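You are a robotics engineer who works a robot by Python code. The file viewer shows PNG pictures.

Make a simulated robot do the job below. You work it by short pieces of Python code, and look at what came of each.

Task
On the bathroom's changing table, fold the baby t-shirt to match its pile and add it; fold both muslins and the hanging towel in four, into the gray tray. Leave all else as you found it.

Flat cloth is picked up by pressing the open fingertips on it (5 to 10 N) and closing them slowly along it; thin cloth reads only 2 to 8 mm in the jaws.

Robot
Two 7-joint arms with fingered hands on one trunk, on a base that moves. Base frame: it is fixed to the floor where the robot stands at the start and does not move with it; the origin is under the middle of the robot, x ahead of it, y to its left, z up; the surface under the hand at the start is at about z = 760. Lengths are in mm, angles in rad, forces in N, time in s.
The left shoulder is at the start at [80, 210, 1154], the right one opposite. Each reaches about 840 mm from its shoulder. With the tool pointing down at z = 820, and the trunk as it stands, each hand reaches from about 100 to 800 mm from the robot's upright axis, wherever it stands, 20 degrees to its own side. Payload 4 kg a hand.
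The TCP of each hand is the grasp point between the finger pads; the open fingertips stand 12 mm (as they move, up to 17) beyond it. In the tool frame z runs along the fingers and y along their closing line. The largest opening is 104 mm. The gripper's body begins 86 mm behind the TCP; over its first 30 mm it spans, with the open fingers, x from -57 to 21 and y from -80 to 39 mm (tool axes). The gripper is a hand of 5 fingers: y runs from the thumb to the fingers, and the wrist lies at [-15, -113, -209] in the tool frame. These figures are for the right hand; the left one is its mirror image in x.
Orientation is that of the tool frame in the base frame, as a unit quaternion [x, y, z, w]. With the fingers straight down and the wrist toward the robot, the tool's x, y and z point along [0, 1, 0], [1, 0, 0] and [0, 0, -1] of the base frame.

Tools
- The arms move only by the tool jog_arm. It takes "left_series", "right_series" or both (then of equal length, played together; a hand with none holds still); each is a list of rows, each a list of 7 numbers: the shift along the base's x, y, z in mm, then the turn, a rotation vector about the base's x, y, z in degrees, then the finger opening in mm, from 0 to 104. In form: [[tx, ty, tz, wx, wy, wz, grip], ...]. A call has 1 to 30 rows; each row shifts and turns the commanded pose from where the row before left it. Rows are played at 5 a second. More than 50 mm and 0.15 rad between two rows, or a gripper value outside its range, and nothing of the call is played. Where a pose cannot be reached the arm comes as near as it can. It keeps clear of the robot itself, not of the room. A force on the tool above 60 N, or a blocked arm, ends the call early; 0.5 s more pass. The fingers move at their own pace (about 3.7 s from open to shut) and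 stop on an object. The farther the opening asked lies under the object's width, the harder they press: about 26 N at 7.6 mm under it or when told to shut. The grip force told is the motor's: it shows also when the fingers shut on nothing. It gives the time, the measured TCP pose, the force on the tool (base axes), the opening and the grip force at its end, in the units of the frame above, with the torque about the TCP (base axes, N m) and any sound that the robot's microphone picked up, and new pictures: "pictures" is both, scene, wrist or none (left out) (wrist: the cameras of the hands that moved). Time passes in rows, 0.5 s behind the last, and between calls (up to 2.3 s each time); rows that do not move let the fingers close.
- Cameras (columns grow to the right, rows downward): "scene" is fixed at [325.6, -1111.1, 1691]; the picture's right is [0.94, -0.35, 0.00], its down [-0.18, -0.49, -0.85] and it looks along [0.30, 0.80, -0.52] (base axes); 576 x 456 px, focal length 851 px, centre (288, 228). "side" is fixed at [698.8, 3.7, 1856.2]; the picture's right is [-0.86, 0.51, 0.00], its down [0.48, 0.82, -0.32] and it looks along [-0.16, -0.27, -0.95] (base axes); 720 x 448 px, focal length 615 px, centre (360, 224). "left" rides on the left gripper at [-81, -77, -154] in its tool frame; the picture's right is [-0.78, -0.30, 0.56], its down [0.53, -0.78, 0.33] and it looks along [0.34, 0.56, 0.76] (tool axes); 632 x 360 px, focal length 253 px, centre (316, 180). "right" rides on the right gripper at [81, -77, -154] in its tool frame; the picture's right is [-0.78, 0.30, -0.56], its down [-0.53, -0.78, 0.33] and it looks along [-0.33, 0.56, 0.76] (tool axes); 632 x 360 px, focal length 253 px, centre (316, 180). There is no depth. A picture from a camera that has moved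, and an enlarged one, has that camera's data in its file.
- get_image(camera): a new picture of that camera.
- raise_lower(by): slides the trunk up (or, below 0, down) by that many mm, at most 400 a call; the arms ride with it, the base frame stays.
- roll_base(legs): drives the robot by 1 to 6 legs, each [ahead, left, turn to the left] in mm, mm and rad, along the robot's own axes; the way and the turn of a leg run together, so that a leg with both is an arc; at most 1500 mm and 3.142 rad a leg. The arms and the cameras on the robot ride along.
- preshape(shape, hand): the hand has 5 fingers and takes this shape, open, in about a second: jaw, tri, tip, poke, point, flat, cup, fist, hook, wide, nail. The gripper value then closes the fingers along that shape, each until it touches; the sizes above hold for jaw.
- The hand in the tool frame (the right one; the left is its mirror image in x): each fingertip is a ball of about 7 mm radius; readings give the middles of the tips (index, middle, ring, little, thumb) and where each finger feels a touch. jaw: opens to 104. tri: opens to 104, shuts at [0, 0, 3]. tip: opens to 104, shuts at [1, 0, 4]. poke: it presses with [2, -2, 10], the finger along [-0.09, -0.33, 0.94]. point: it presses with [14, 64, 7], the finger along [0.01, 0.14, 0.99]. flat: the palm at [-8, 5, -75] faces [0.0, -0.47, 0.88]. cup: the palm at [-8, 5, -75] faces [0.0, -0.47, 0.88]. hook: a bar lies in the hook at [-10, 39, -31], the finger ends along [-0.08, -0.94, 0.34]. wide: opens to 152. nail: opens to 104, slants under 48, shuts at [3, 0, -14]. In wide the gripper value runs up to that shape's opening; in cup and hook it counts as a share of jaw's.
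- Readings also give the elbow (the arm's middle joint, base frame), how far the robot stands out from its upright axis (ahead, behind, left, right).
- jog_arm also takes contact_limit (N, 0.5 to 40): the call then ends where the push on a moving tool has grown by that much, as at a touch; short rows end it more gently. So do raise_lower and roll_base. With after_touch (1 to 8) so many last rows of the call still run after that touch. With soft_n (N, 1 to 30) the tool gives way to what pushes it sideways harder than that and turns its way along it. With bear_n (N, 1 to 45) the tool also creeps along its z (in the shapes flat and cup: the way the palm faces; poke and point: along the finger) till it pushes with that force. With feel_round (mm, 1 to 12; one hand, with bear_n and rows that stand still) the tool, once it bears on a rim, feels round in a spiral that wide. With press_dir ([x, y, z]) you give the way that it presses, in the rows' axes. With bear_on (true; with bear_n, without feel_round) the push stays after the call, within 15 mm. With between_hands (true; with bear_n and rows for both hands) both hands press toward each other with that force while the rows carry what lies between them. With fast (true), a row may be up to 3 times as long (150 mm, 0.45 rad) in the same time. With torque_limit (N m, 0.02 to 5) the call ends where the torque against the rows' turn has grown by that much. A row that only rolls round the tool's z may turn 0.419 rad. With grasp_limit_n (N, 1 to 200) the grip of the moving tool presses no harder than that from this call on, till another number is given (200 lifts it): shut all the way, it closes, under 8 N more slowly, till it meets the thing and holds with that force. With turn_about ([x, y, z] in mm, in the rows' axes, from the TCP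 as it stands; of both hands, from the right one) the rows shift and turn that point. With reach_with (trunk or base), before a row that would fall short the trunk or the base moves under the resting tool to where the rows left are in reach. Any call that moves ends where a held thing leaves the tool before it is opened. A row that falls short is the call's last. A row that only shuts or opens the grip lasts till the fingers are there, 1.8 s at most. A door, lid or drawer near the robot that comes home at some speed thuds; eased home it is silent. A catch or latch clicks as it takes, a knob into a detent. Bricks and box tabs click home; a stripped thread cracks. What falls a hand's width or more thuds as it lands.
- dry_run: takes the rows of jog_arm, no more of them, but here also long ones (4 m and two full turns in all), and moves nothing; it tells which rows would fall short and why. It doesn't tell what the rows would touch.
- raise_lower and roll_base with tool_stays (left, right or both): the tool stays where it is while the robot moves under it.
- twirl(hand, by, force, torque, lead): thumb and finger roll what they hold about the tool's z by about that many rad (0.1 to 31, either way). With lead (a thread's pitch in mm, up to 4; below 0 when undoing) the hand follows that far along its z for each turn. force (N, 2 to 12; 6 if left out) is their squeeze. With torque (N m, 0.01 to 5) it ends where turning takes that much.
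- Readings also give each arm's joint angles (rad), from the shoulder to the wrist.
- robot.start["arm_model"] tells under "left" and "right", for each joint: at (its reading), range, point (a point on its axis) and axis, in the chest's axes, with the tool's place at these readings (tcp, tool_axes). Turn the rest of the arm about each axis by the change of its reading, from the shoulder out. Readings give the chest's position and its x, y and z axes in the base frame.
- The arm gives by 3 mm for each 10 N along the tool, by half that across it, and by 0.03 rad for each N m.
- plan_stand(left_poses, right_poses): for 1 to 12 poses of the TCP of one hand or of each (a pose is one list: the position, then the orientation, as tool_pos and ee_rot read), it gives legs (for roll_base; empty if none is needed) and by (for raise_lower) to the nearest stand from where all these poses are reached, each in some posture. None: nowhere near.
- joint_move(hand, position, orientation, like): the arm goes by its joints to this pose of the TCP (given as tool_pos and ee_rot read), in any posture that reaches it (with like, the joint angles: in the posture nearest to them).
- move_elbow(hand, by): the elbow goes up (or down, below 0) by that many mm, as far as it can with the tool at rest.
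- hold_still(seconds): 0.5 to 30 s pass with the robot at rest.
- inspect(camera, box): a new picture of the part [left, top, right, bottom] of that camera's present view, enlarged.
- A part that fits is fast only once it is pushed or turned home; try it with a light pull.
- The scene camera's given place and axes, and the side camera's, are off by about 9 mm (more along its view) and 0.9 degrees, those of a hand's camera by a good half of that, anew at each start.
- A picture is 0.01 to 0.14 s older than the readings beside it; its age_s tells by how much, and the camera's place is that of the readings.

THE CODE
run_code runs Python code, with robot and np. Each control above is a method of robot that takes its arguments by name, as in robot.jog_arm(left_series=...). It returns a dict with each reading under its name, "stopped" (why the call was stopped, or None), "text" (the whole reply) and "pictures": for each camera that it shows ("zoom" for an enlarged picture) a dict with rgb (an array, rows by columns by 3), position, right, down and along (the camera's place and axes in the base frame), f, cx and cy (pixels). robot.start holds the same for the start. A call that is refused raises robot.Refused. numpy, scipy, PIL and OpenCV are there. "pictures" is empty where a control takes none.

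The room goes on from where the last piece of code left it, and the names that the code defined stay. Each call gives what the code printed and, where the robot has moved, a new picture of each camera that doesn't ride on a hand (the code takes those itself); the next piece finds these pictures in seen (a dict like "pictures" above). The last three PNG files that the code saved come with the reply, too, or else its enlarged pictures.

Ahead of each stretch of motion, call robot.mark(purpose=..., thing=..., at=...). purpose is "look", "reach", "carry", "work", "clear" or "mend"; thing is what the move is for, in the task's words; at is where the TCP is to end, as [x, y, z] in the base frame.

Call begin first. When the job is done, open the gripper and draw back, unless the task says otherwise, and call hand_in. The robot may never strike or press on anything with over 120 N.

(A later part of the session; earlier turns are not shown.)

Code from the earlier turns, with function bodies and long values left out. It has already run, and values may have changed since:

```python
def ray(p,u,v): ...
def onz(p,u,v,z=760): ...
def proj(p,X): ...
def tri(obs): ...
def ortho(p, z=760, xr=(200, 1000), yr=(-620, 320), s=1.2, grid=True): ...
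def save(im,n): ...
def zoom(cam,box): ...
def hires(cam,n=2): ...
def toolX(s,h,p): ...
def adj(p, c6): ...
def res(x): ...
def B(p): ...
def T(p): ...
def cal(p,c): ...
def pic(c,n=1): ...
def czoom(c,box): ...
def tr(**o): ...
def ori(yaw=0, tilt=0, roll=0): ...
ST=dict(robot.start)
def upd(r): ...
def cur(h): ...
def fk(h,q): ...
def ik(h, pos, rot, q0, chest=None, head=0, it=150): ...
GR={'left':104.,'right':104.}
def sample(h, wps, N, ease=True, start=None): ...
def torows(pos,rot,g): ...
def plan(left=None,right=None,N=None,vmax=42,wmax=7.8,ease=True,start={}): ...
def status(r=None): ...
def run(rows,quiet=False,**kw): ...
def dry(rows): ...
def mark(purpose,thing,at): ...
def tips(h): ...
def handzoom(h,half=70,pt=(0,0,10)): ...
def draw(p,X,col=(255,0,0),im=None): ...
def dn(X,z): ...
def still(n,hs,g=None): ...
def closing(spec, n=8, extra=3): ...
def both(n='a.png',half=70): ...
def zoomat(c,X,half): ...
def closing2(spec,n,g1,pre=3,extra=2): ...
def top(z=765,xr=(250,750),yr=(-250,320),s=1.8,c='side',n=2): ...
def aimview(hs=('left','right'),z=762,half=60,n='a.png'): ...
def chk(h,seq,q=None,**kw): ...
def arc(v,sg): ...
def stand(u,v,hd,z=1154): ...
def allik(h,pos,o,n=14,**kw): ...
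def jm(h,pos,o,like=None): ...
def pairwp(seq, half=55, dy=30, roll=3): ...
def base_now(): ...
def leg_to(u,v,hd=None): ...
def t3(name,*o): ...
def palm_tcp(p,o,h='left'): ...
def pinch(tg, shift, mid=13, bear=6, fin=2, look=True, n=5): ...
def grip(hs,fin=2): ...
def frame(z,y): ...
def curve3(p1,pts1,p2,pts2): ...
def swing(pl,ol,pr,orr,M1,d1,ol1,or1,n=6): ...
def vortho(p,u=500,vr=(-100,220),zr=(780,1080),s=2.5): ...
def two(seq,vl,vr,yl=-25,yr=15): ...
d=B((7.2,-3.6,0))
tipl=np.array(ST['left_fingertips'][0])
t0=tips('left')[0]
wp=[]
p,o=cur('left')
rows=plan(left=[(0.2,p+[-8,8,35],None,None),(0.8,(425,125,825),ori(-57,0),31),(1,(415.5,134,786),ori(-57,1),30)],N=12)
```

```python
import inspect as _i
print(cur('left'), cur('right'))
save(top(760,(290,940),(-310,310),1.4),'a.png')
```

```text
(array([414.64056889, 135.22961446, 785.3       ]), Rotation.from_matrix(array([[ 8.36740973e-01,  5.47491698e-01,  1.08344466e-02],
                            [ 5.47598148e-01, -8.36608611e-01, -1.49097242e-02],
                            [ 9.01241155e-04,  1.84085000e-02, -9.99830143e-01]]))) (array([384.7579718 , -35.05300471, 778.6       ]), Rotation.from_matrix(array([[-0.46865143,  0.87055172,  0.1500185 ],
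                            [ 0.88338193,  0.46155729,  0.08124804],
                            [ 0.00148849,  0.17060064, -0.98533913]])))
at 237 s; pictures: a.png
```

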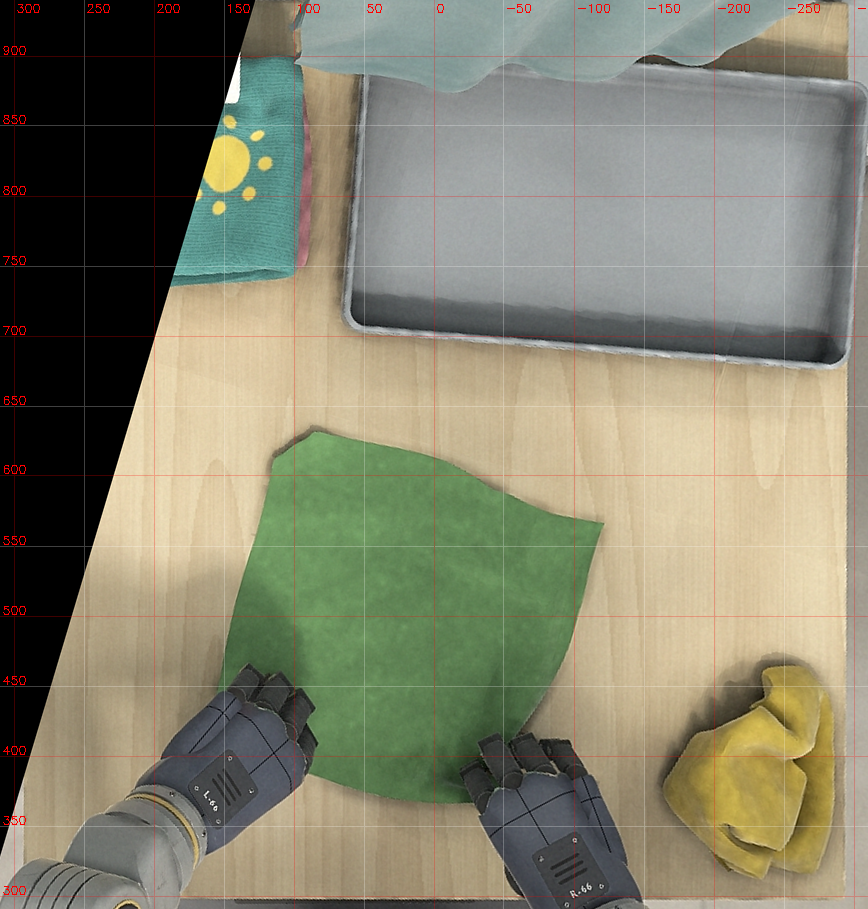

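```python
aimview(('left','right'),762,70,'a.png')
save(zoomat('scene',(480,30,770),110)['rgb'],'b.png')
print(tips('left').round(1))
```

```text
[[421.6 112.9 781. ]
 [436.6 123.4 781.8]
 [450.9 131.3 786. ]
 [463.3 136.9 797.6]
 [402.2 154.6 782.5]]
at 237 s; pictures: a.png, b.png
```

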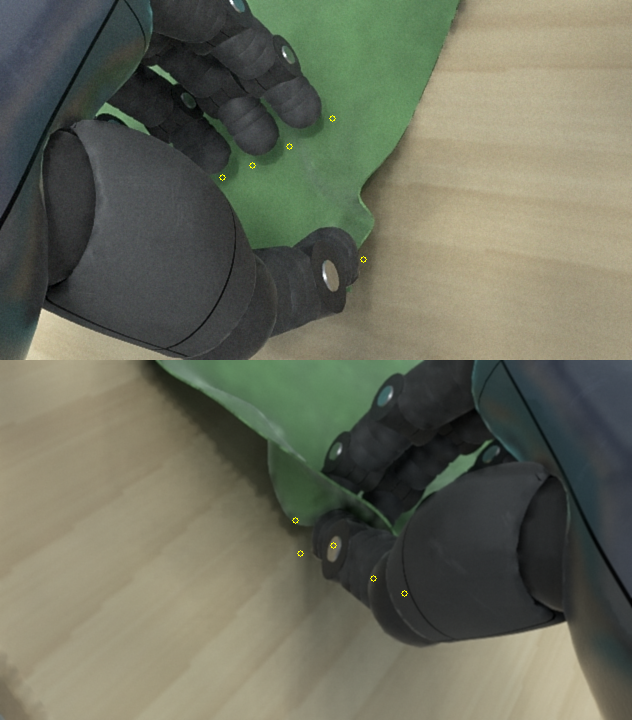

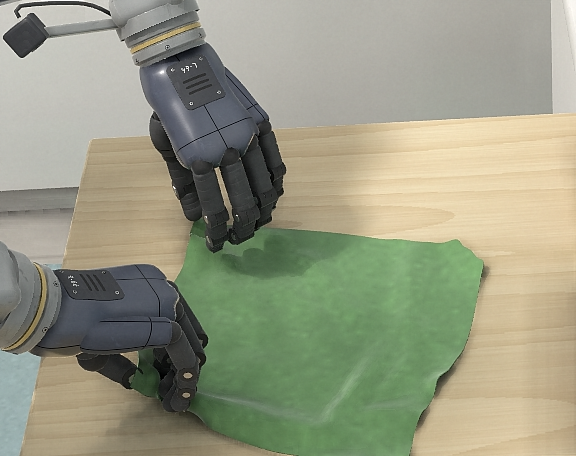

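```python
mark('reach','green muslin',(423,127,772))
ims=pinch({'left':((419,134,775),None)},{'left':8})
save(np.vstack(ims+[handzoom('left',70)['rgb']]),'a.png')
save(zoomat('scene',(410,140,770),45)['rgb'],'b.png')
```

```text
{'left': (array([424.4, 126.9, 770.3]), 12.0, 4.7)}
at 241 s; pictures: scene, side, a.png, b.png
```

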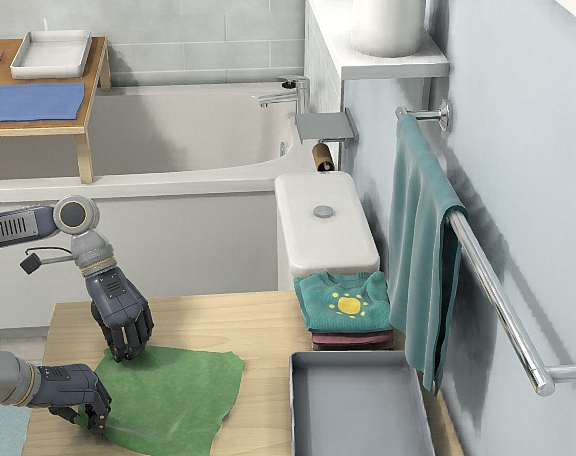

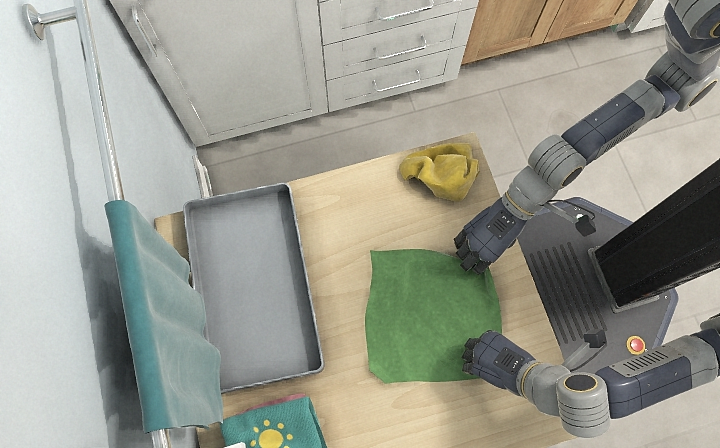

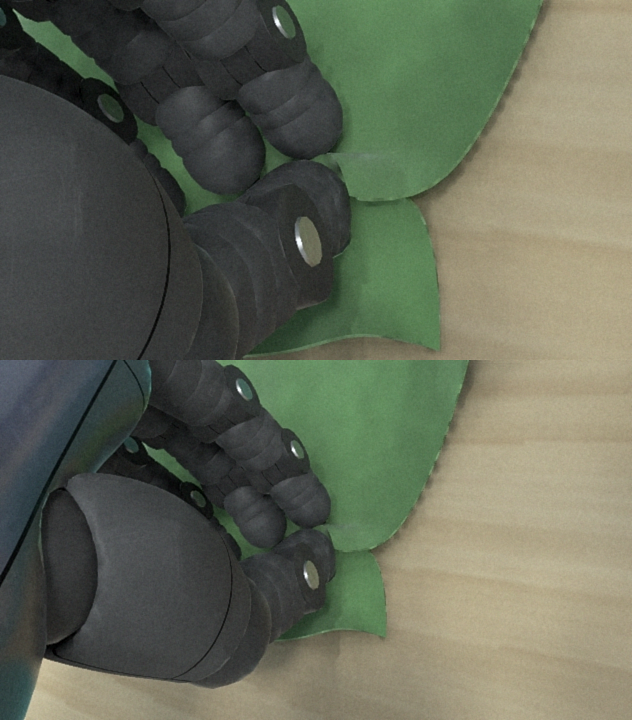

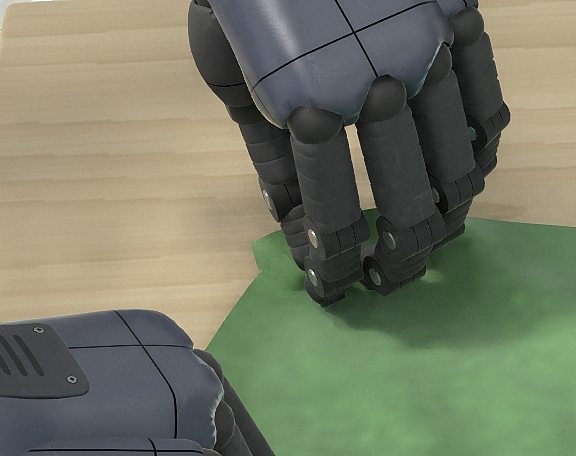

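```python
ims=grip(['left'])
save(np.vstack(ims+[handzoom('left',70)['rgb']]),'a.png')
p=pic('left')
```

```text
left_mean force: [-0.29, -0.47, 7.84]
  right_mean force: [-0.22, -0.12, -0.3]
  left joints allow a turn about the tool's z of: [2.967, -2.443]
left [425.5 126.8 770.4] y [ 0.55 -0.84  0.02] z [ 0.02 -0.02 -1.  ] F [ 0.5 -0.8  7.1] w 6.7 gf 12.0 q [ 0.42  0.03 -0.37  1.69  0.58 -1.37 -1.05] elb [ 78. 220. 914.]
right [384.8 -35.2 778.5] y [0.87 0.46 0.17] z [ 0.15  0.08 -0.99] F [-0.2 -0.1 -0.4] w 5.2 gf 11.7 q [-0.04 -0.32 -0.32  1.91  0.06 -0.8  -0.22] elb [ -23. -214.  935.]
left [[-5.7, 6.4, 1.9], [11.5, 7.2, 1.9], [27.9, 5.7, 0.1], [42.9, 6.3, -12.3], [0.5, -0.1, -0.9]]
at 242 s; pictures: scene, side, a.png
```

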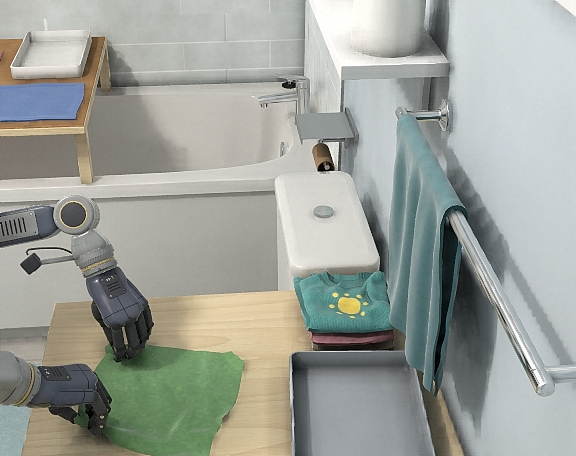

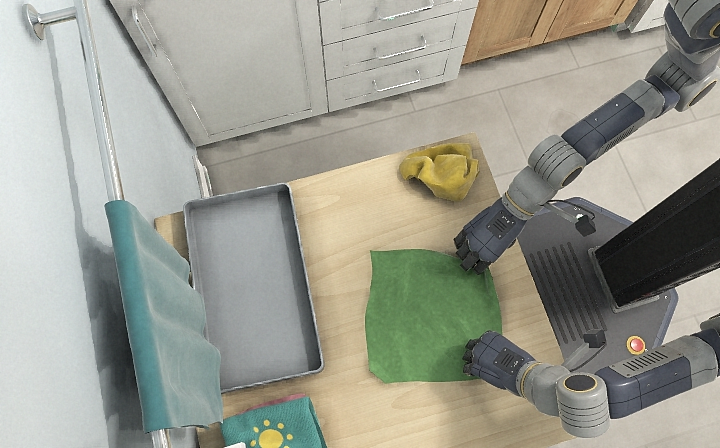

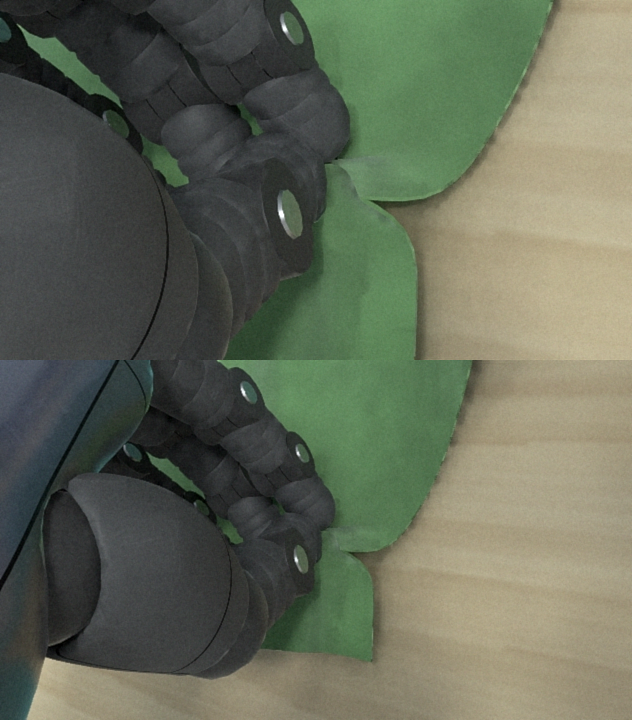

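```python
pl,ol=cur('left');pr,orr=cur('right')
Lt=np.array([604,94.]);Rt=np.array([543,-88.])
def arcpt(p0,p1,s,z): return (*(np.array(p0[:2])+(np.array(p1)-p0[:2])*s),z)
L1=[(0.35,arcpt(pl,Lt,0.10,800),ori(-50,0),None),(0.7,arcpt(pl,Lt,0.30,838),ori(-38,-3),None),(1,arcpt(pl,Lt,0.52,852),ori(-30,-8),None)]
pr0=np.array([378,-56,779.])
R1=[(0.35,arcpt(pr0,Rt,0.10,802),ori(22,6),None),(0.7,arcpt(pr0,Rt,0.30,838),ori(12,0),None),(1,arcpt(pr0,Rt,0.52,852),ori(4,-8),None)]
rows=plan(left=L1,right=R1,N=9)
print(len(rows['left']));dry(rows)
mark('work','green muslin',L1[-1][1])
r=run(rows)
both('a.png',90)
save(zoomat('scene',(500,20,800),110)['rgb'],'b.png')
save(top(760,(290,720),(-200,250),1.8),'c.png')
```

```text
9
9 rows: every row is in reach
left fingertips at the last pose, as now bent (base frame): [[529.0, -25.0, 846.0], [541.0, -12.0, 846.0], [551.0, 1.0, 848.0], [564.0, 9.0, 860.0], [529.0, -15.0, 850.0]]
right fingertips at the last pose, as now bent (base frame): [[443.0, -176.0, 847.0], [439.0, -193.0, 848.0], [434.0, -209.0, 850.0], [436.0, -225.0, 862.0], [433.0, -181.0, 852.0]]
STOPPED stopped in row 4 (left hand): the held thing left the tool; the commanded pose is now the measured one
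  left joints allow a turn about the tool's z of: [2.967, -2.094]
  right joints allow a turn about the tool's z of: [1.571, -4.189]
  stopped in row 4 (left hand): the held thing left the tool; the commanded pose is now the measured one
left [440.8 123.9 795.6] y [ 0.64 -0.76 -0.  ] z [-0.01  0.   -1.  ] F [-1.3 -0.   0.5] w 0.0 gf 10.3 q [ 0.38  0.08 -0.39  1.74  0.51 -1.38 -0.84] elb [ 93. 227. 914.]
right [394.3 -57.6 801. ] y [0.92 0.37 0.1 ] z [ 0.09  0.04 -0.99] F [-1.  -0.1 -1.2] w 5.2 gf 11.7 q [ 0.   -0.26 -0.33  1.98 -0.02 -0.99 -0.09] elb [  -5. -209.  929.]
at 243 s; pictures: scene, side, a.png, b.png, c.png
```

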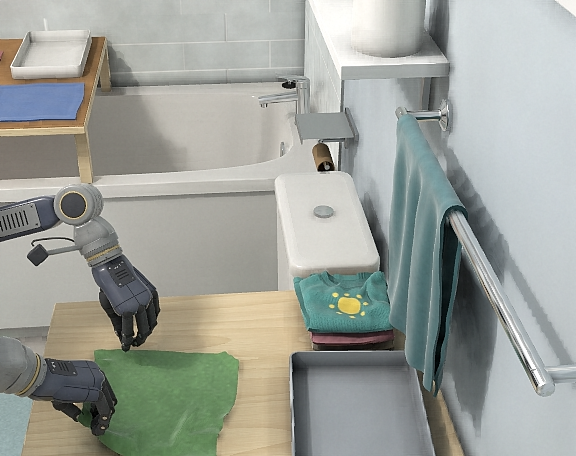

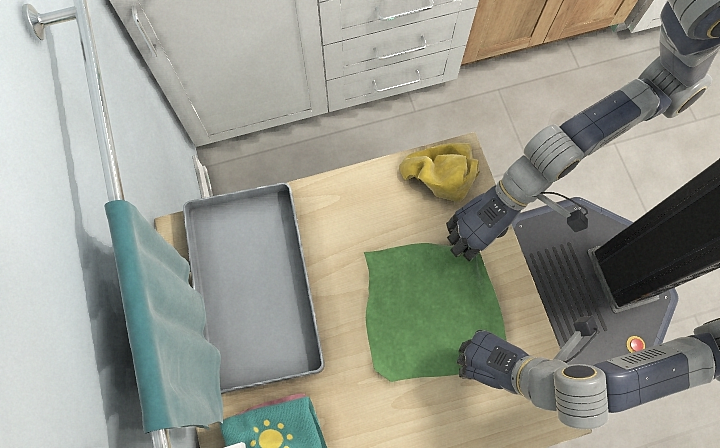

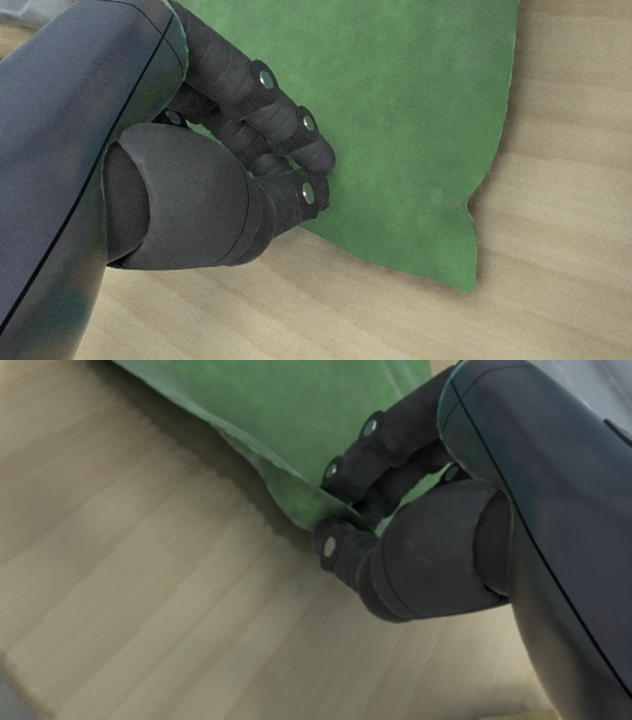

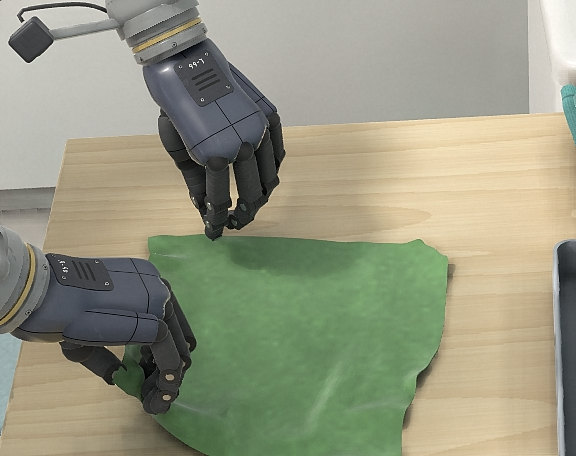

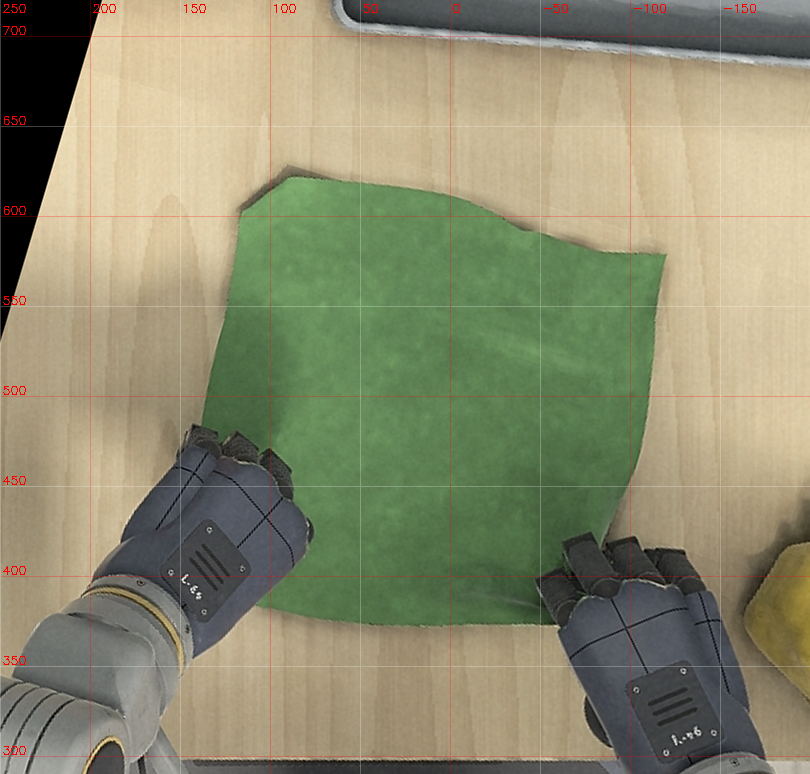

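```python
p=handzoom('left',90)
o=ortho(pic('left',2),762,(350,470),(80,200),6)
save(o,'a.png')
o=ortho(pic('scene',2),762,(350,470),(80,200),6)
save(o,'b.png')
print(cur('left')[0],cur('right')[0],GR)
```

```text
[440.77823123 123.91800062 795.6       ] [394.29820446 -57.63250781 801.        ] {'left': 2.0, 'right': 2.0}
at 243 s; pictures: a.png, b.png
```

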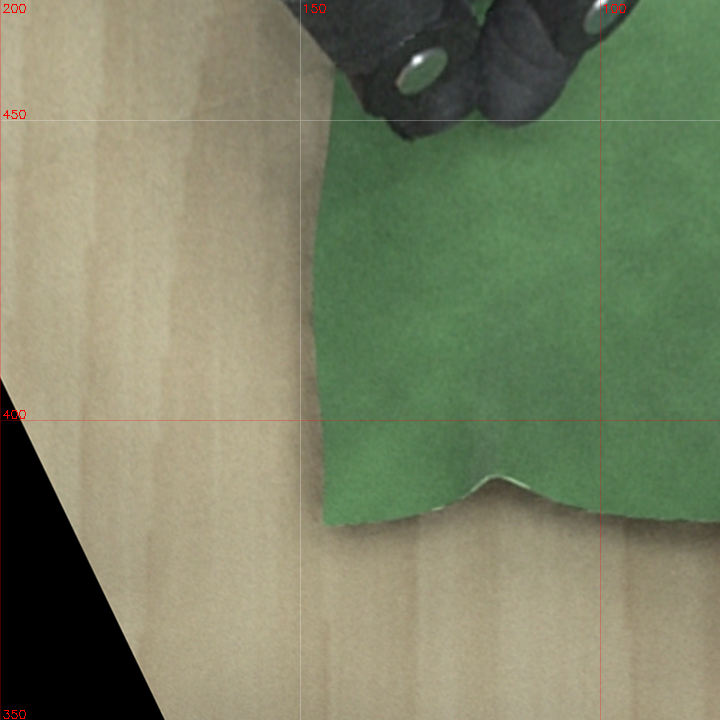

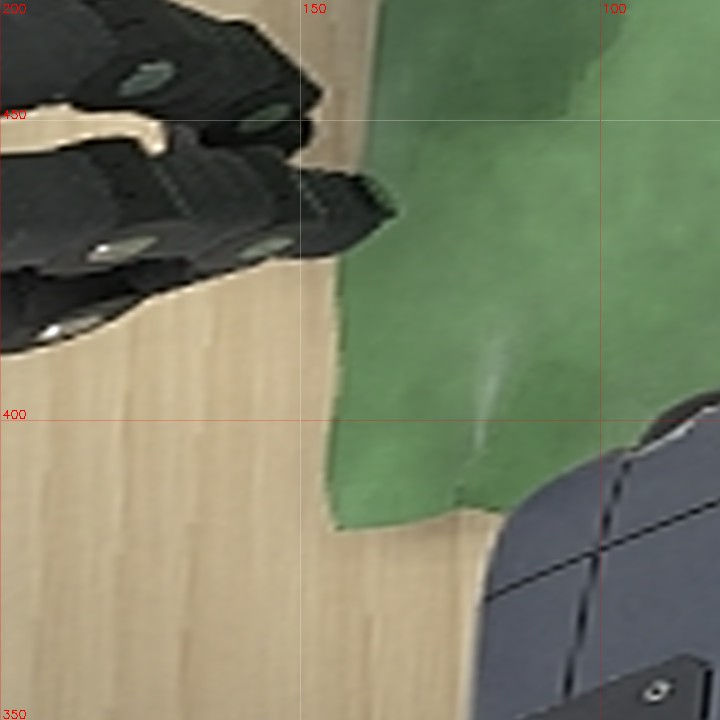

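```python
mark('mend','green muslin',(404,119,772))
rows=plan(left=[(0.3,(430,123,797),None,38),(1,(405,119,783),ori(-50,4.5),38)],N=7)
r=run(rows,quiet=True)
print(tips('left').round(1),ST['left_gripper_width'])
aimview(('left',),762,60,'a.png')
```

```text
[[417.3  95.5 780.6]
 [430.5 106.5 781. ]
 [443.9 116.  785.1]
 [455.1 126.1 797.4]
 [387.4 140.5 778.6]] 38.2
at 245 s; pictures: scene, side, a.png
```

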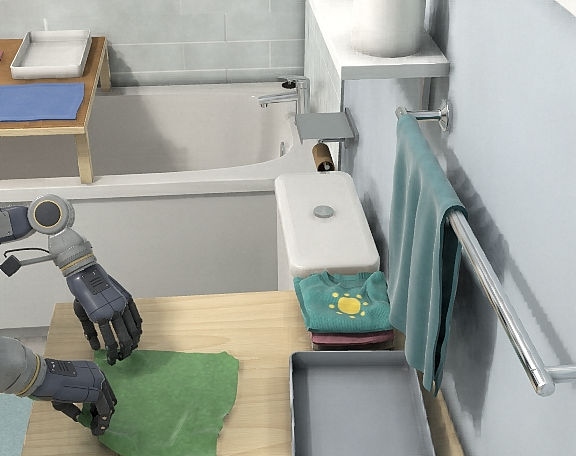

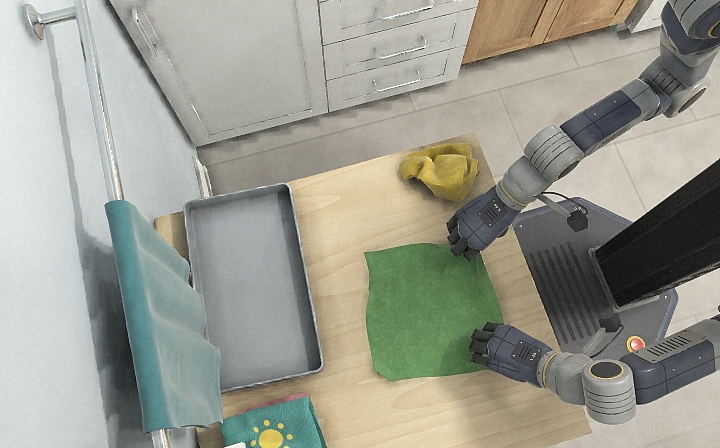

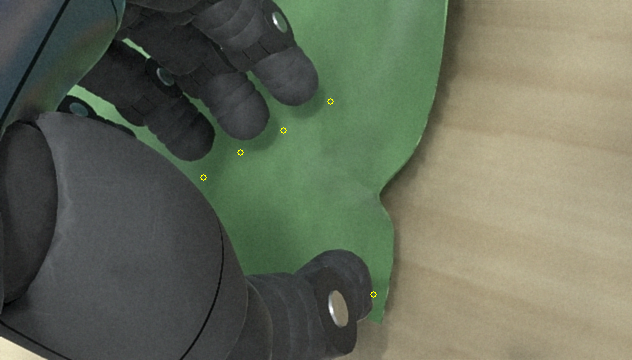

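```python
ims=pinch({'left':((406,119,774.5),None)},{'left':6},n=6,bear=7)
save(np.vstack(ims+[handzoom('left',70)['rgb']]),'a.png')
print(ST['left_fingertips'])
```

```text
{'left': (array([410.5, 113. , 770.1]), 11.3, 3.9)}
[[-5.9, 9.6, 2.0], [11.9, 10.5, 2.9], [27.5, 10.2, 0.5], [42.1, 12.8, -12.0], [-1.2, -3.3, 0.4]]
at 250 s; pictures: scene, side, a.png
```

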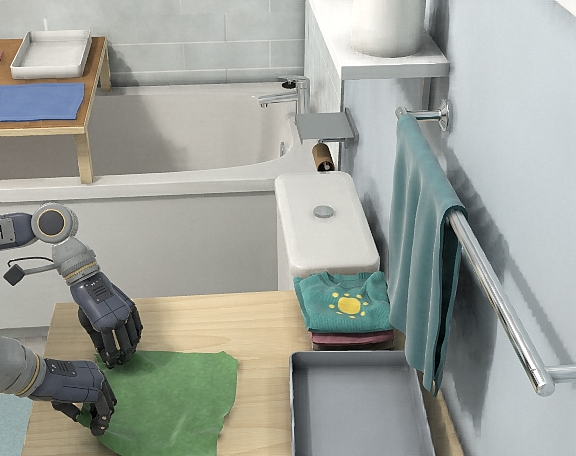

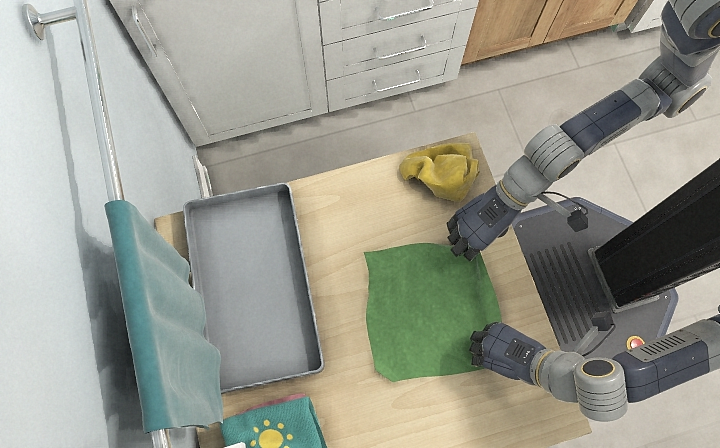

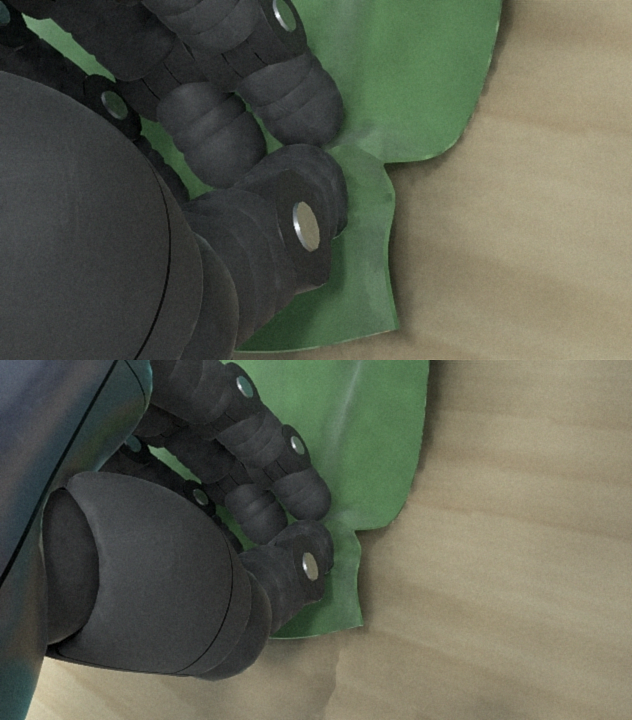

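```python
save(zoomat('scene',(410,115,775),25)['rgb'],'a.png')
save(handzoom('left',30,(0,0,5))['rgb'],'b.png')
save(pic('right',1)['rgb'],'c.png')
print(ST['text'][:1500] if 'text' in ST else '')
```

```text
t: 0.0
left_tool_pos: [482.3, 61.2, 1221.0]
left_ee_rot: [0.707, 0.707, -0.001, -0.001]
left_force: [0.0, 0.0, 0.0]
left_torque: [0.0, 0.0, 0.0]
left_gripper_width: 103.7
left_gripper_force: 0.1
left_shape: jaw
left_fingertips: [[-6.8, 57.8, 2.4], [10.4, 58.5, 3.1], [27.7, 60.2, -0.2], [42.7, 56.8, -19.6], [-0.2, -59.0, 2.0]]
left_joint angles: [-0.925, 1.703, 0.557, 1.466, -1.23, -2.014, -0.365]
left_elbow: [252.0, -36.0, 1177.0]
right_tool_pos: [503.8, -295.8, 1190.5]
right_ee_rot: [0.707, 0.707, 0.0, -0.001]
right_force: [0.0, 0.0, 0.0]
right_torque: [0.0, 0.0, 0.0]
right_gripper_width: 103.7
right_gripper_force: 0.1
right_shape: jaw
right_fingertips: [[6.0, 57.8, 3.0], [-11.4, 59.0, 4.3], [-28.3, 58.2, -0.4], [-43.5, 56.8, -19.4], [-0.6, -59.0, 1.5]]
right_joint angles: [0.974, 1.749, -0.785, 1.524, 1.36, -1.81, 0.496]
right_elbow: [236.0, -464.0, 1193.0]
trunk travel left (down, up): [-529.0, 311.0]
robot x, y, heading: [-2.1, -0.2, 0.005]
stands out: [580.0, 270.0, 300.0, 540.0]
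chest position: [3.0, -1.7, 1154.1]
chest axes: [[1.0, 0.0001, -0.0026], [0.0, 1.0, 0.0015], [0.0026, -0.0015, 1.0]]
at 250 s; pictures: a.png, b.png, c.png
```

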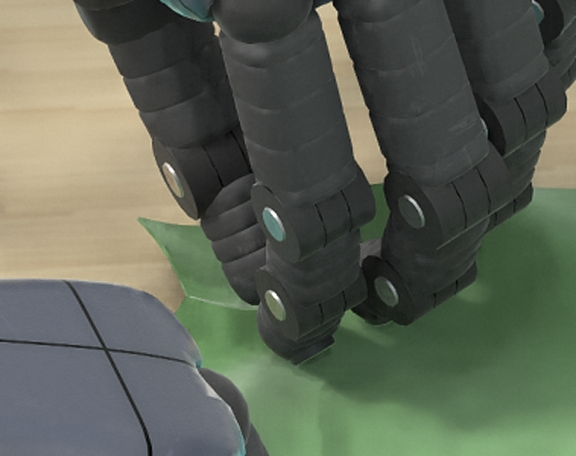

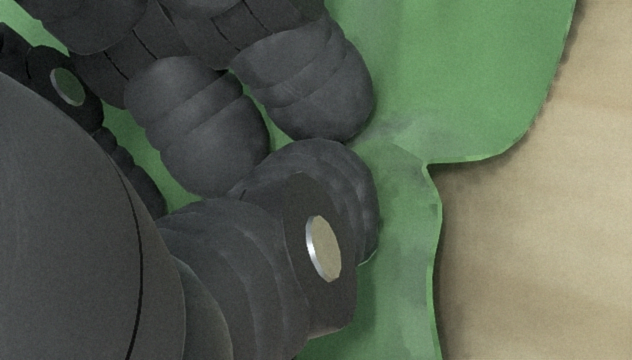

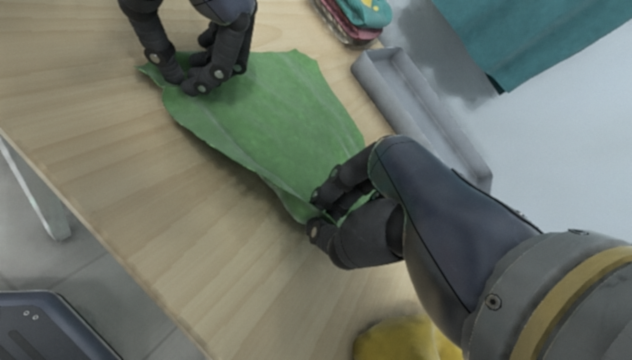

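```python
save(zoomat('right',(405,118,772),32)['rgb'],'a.png')
```

```text
at 250 s; pictures: a.png
```

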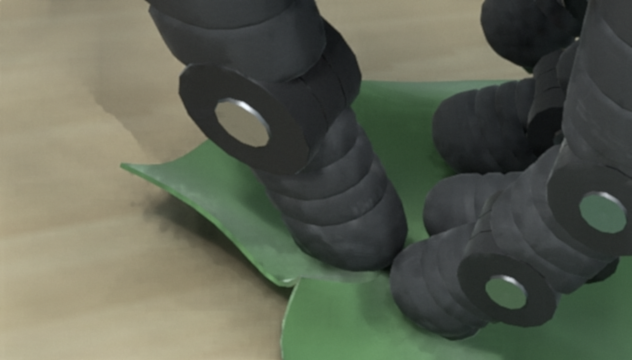

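```python
pR=zoomat('right',(405,118,772),32);pS=zoomat('scene',(410,115,775),25);pL=handzoom('left',40)
t3('tip',(pR,122,165),(pS,139,218),(pL,398,329))
rows=plan(left=[(0.4,(410,114,790),None,16),(1,(395,130,789),ori(-50,4.5),32)],N=5)
r=run(rows,quiet=True)
print(tips('left').round(1),ST['left_gripper_width'])
pL=handzoom('left',50);pR=zoomat('right',(395,130,772),32);pS=zoomat('scene',(395,130,775),25)
save(np.vstack([draw(pL,dn(tips('left'),762),(255,255,0)),draw(pR,dn(tips('left'),762),(255,255,0))]),'a.png');save(pS['rgb'],'b.png')
```

```text
tip [383. 129. 768.] [[np.float64(-13.0), np.float64(-3.0)], [np.float64(8.0), np.float64(-2.0)], [np.float64(4.0), np.float64(-8.0)]]
[[403.4 109.5 783.8]
 [417.3 120.5 783.9]
 [429.3 129.6 788.3]
 [442.4 140.2 800.4]
 [378.4 148.6 782.2]] 31.5
at 251 s; pictures: scene, side, a.png, b.png
```

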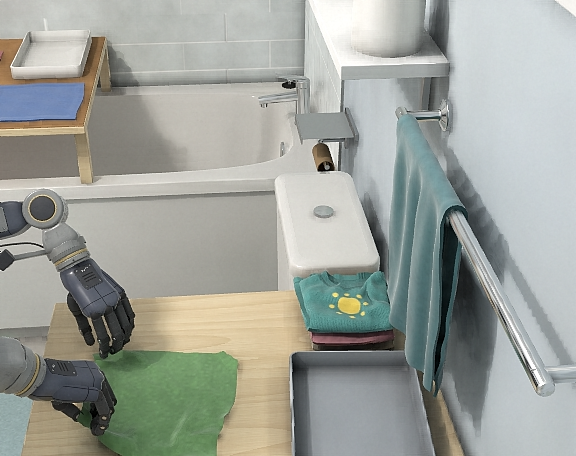

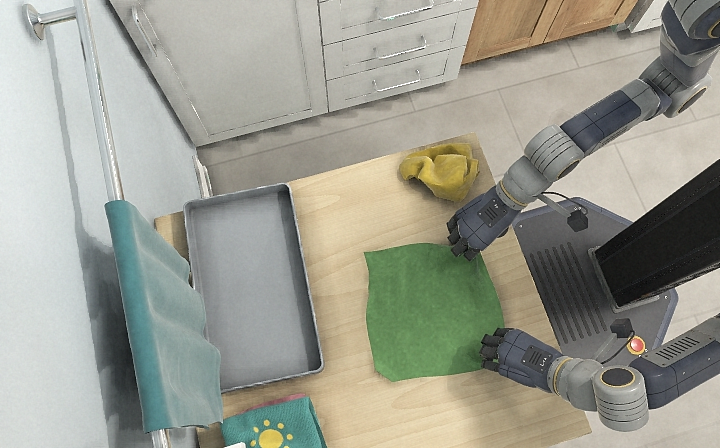

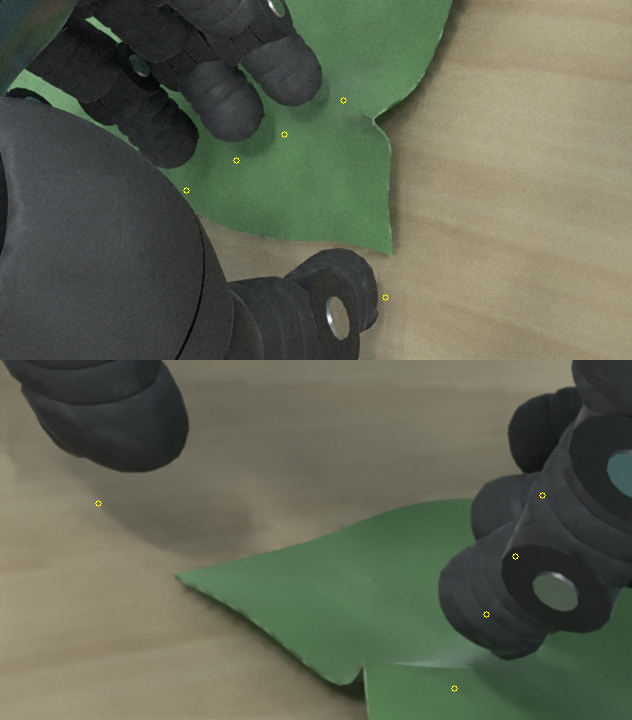

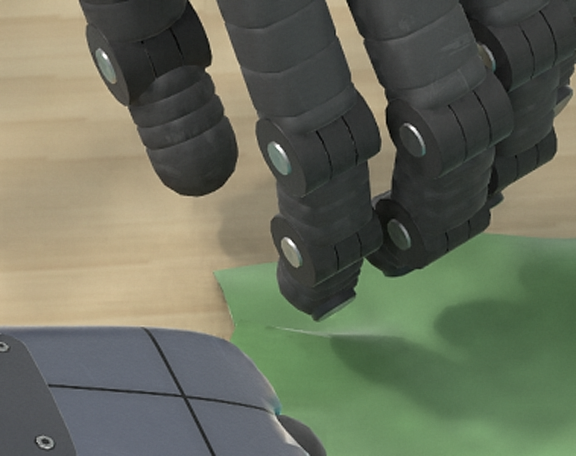

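```python
o1=ortho(pic('left',2),763,(360,460),(70,170),6)
o2=ortho(zoomat('right',(400,120,765),45),763,(360,460),(70,170),6)
save(np.hstack([o1,o2]),'a.png')
```

```text
at 251 s; pictures: a.png
```

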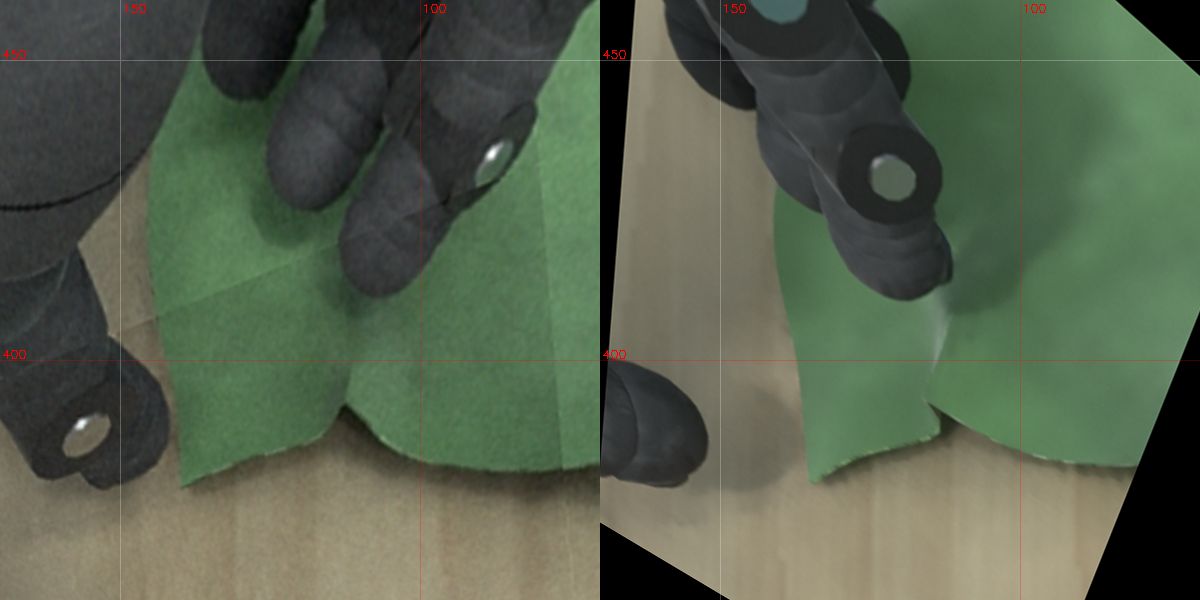

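```python
mark('mend','green muslin',(397,112,772))
rows=plan(left=[(1,(397,112,783),ori(-86,3.5),36)],N=5)
dry(rows)
r=run(rows,quiet=True)
ims=pinch({'left':((397,112,774.5),None)},{'left':2},n=6,bear=6)
save(np.vstack(ims+[zoomat('right',(397,112,772),32)['rgb']]),'a.png')
print(ST['left_fingertips'])
```

```text
6 rows: every row is in reach
left fingertips at the last pose, as now bent (base frame): [[403.0, -8.0, 780.0], [420.0, -10.0, 780.0], [436.0, -14.0, 784.0], [451.0, -17.0, 796.0], [417.0, 38.0, 778.0]]
{'left': (array([397.2, 109.7, 770.2]), 11.8, 3.6)}
[[-6.0, 10.0, 1.3], [10.3, 11.9, 3.5], [26.4, 9.4, -0.4], [41.4, 11.0, -11.4], [-1.8, -3.9, 0.2]]
at 257 s; pictures: scene, side, a.png
```

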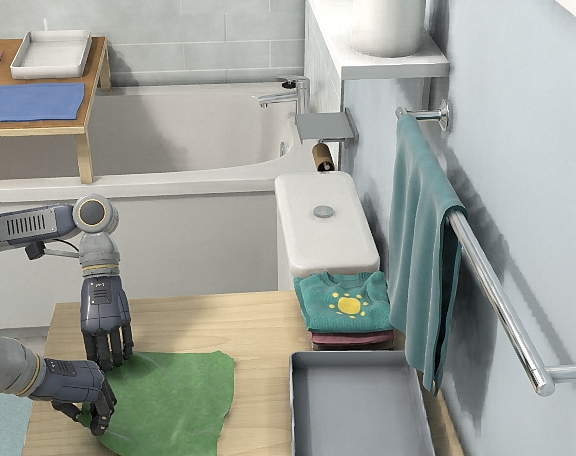

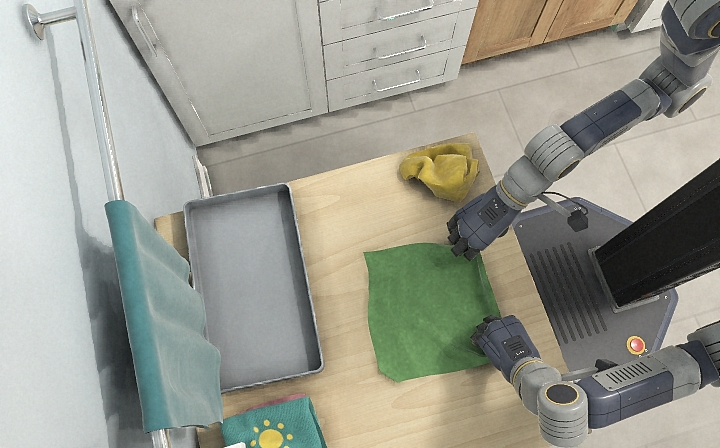

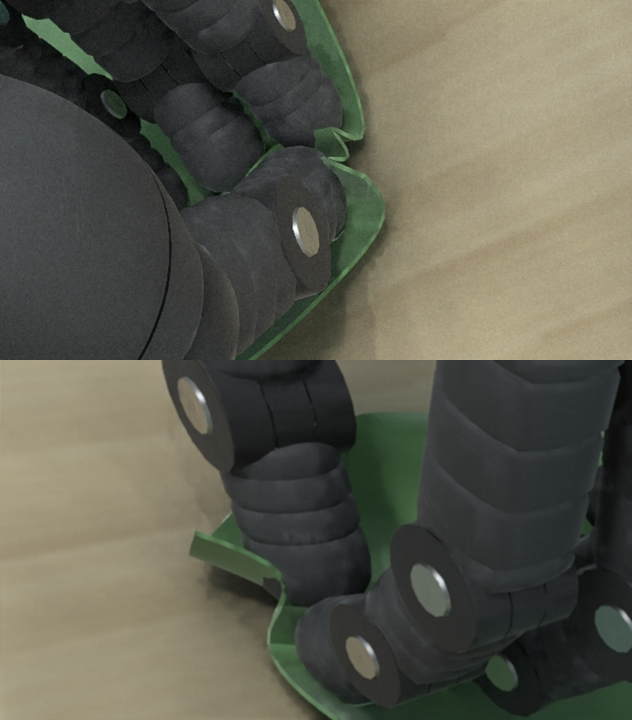

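```python
ims=grip(['left'],2.5)
z1=zoomat('right',(397,112,772),32)['rgb']
r=run(plan(left=[(1,(402,112,788),None,None)],N=4))
save(np.vstack([np.hstack([ims[0],z1]),np.hstack([handzoom('left',40)['rgb'],zoomat('right',(400,112,780),32)['rgb']])]),'a.png')
print(ST['left_fingertips'])
```

```text
left_mean force: [-1.13, -0.56, 7.3]
  right_mean force: [-1.27, 0.38, -0.67]
  left joints allow a turn about the tool's z of: [2.618, -2.793]
left [397.7 109.5 770.7] y [ 0.07 -1.    0.06] z [ 0.01 -0.06 -1.  ] F [-0.7 -0.2  7.1] w 7.3 gf 11.8 q [ 0.37  0.13 -0.34  1.57  0.75 -1.63 -1.45] elb [107. 231. 914.]
right [393.7 -57.6 801. ] y [0.92 0.38 0.1 ] z [ 0.09  0.04 -0.99] F [-1.4  0.3 -0.6] w 5.2 gf 12.1 q [ 0.   -0.26 -0.33  1.98 -0.02 -0.99 -0.09] elb [  -5. -209.  929.]
left [[-6.6, 9.3, 3.0], [11.0, 8.2, 2.2], [26.9, 6.1, 0.1], [43.7, 8.5, -12.0], [-1.0, -2.6, 1.0]]
  left joints allow a turn about the tool's z of: [2.618, -2.793]
left [401.6 112.3 785.5] y [ 0.07 -1.    0.06] z [ 0.01 -0.06 -1.  ] F [-0.7 -0.4  0.1] w 4.3 gf 8.1 q [ 0.36  0.16 -0.33  1.6   0.77 -1.67 -1.42] elb [114. 233. 915.]
right [393.8 -57.6 800.9] y [0.92 0.38 0.1 ] z [ 0.09  0.04 -0.99] F [-1.2  0.2 -0.7] w 5.2 gf 11.7 q [ 0.   -0.26 -0.33  1.98 -0.02 -0.99 -0.09] elb [  -5. -209.  929.]
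[[-6.0, 8.7, 5.2], [11.0, 7.0, 3.1], [26.8, 4.8, 0.9], [42.7, 5.5, -12.0], [-1.6, -3.6, 1.6]]
at 260 s; pictures: scene, side, a.png
```

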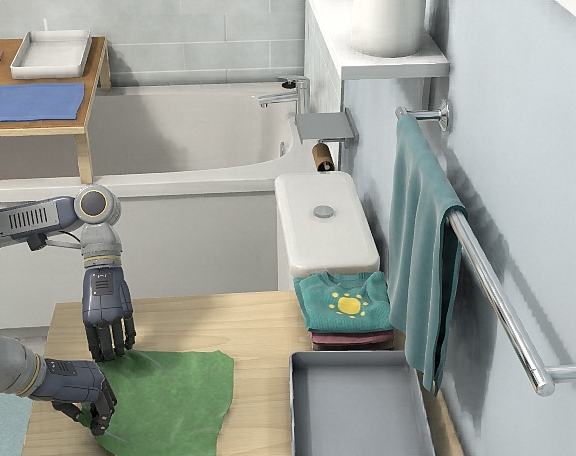

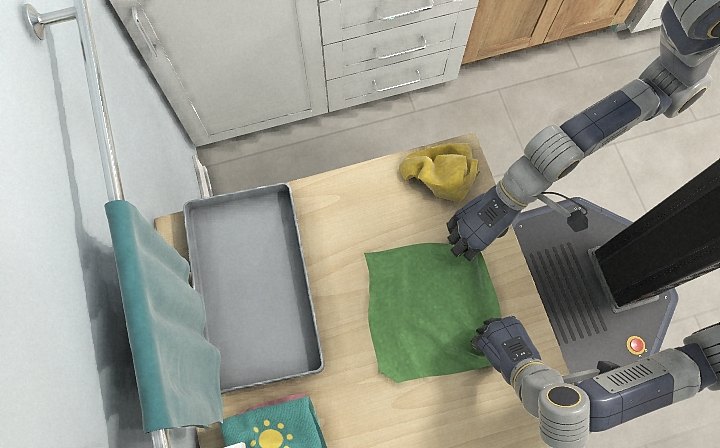

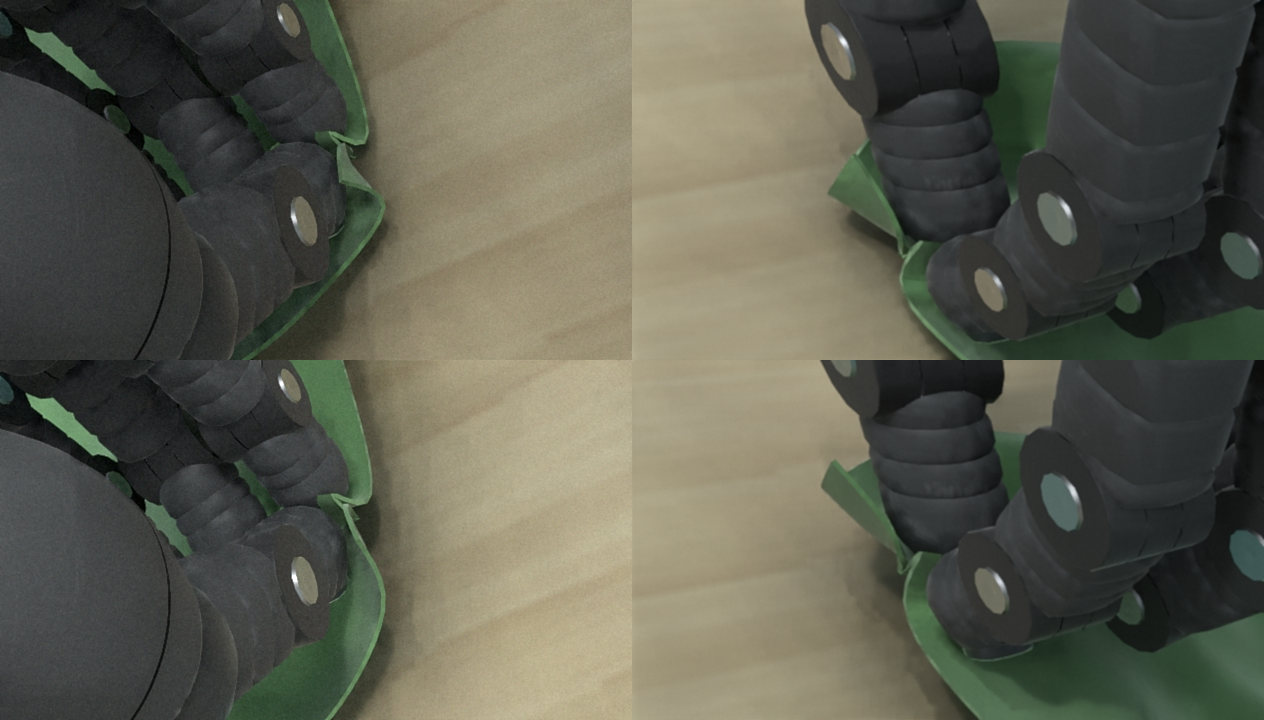

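```python
save(top(762,(290,720),(-200,250),1.8),'a.png')
```

```text
at 260 s; pictures: a.png
```

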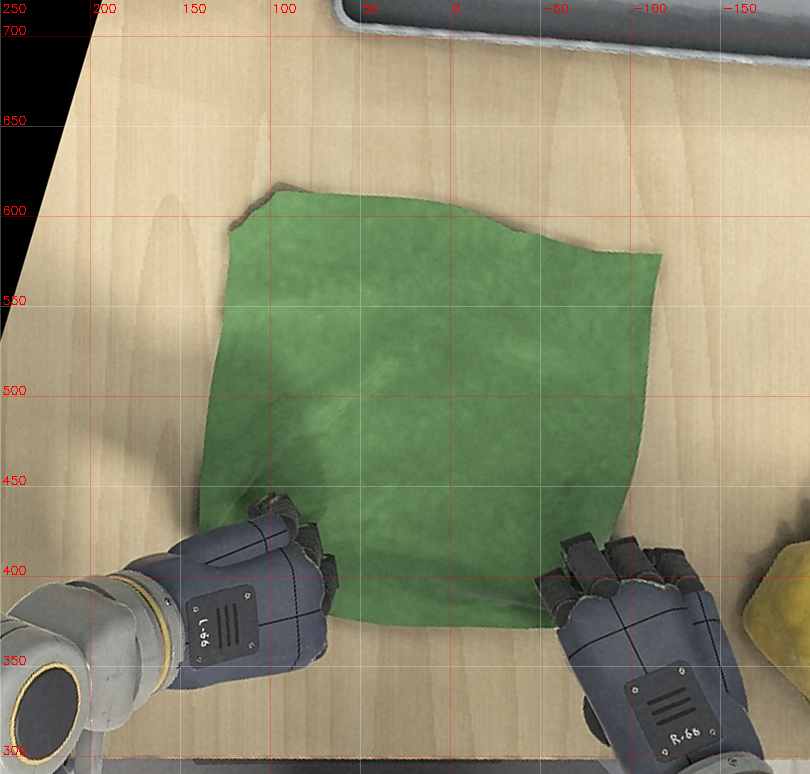

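```python
pl,ol=cur('left');pr,orr=cur('right')
Lt=np.array([596,90.]);Rt=np.array([552,-87.])
pl0=np.array([392,112,772.]);pr0=np.array([378,-60,779.])
L1=[(0.3,arcpt(pl0,Lt,0.14,808),ori(-84,3),None),(0.6,arcpt(pl0,Lt,0.32,840),ori(-80,2),None),(1,arcpt(pl0,Lt,0.60,848),ori(-76,0),None)]
R1=[(0.3,arcpt(pr0,Rt,0.16,815),ori(20,5),None),(0.6,arcpt(pr0,Rt,0.32,840),ori(12,0),None),(1,arcpt(pr0,Rt,0.60,848),ori(2,-10),None)]
rows=plan(left=L1,right=R1,N=9)
mark('work','green muslin',L1[-1][1])
r=run(rows)
both('a.png',110)
save(zoomat('scene',(500,20,800),110)['rgb'],'b.png')
save(top(762,(290,720),(-200,250),1.8),'c.png')
```

```text
left joints allow a turn about the tool's z of: [2.269, -4.189]
  right joints allow a turn about the tool's z of: [2.793, -3.316]
left [514.5  98.6 847.7] y [ 0.24 -0.97 -0.  ] z [-0.01  0.   -1.  ] F [-0.7 -1.5 -0.2] w 4.8 gf 7.3 q [ 0.21  0.54 -0.34  1.37  0.77 -1.61 -1.09] elb [223. 252. 947.]
right [483.  -75.8 848. ] y [ 0.98  0.03 -0.17] z [-0.17 -0.01 -0.98] F [-0.5  0.6 -0.5] w 5.3 gf 11.8 q [-0.04  0.34 -0.37  1.71 -0.05 -1.59  0.36] elb [ 171. -207.  925.]
at 262 s; pictures: scene, side, a.png, b.png, c.png
```

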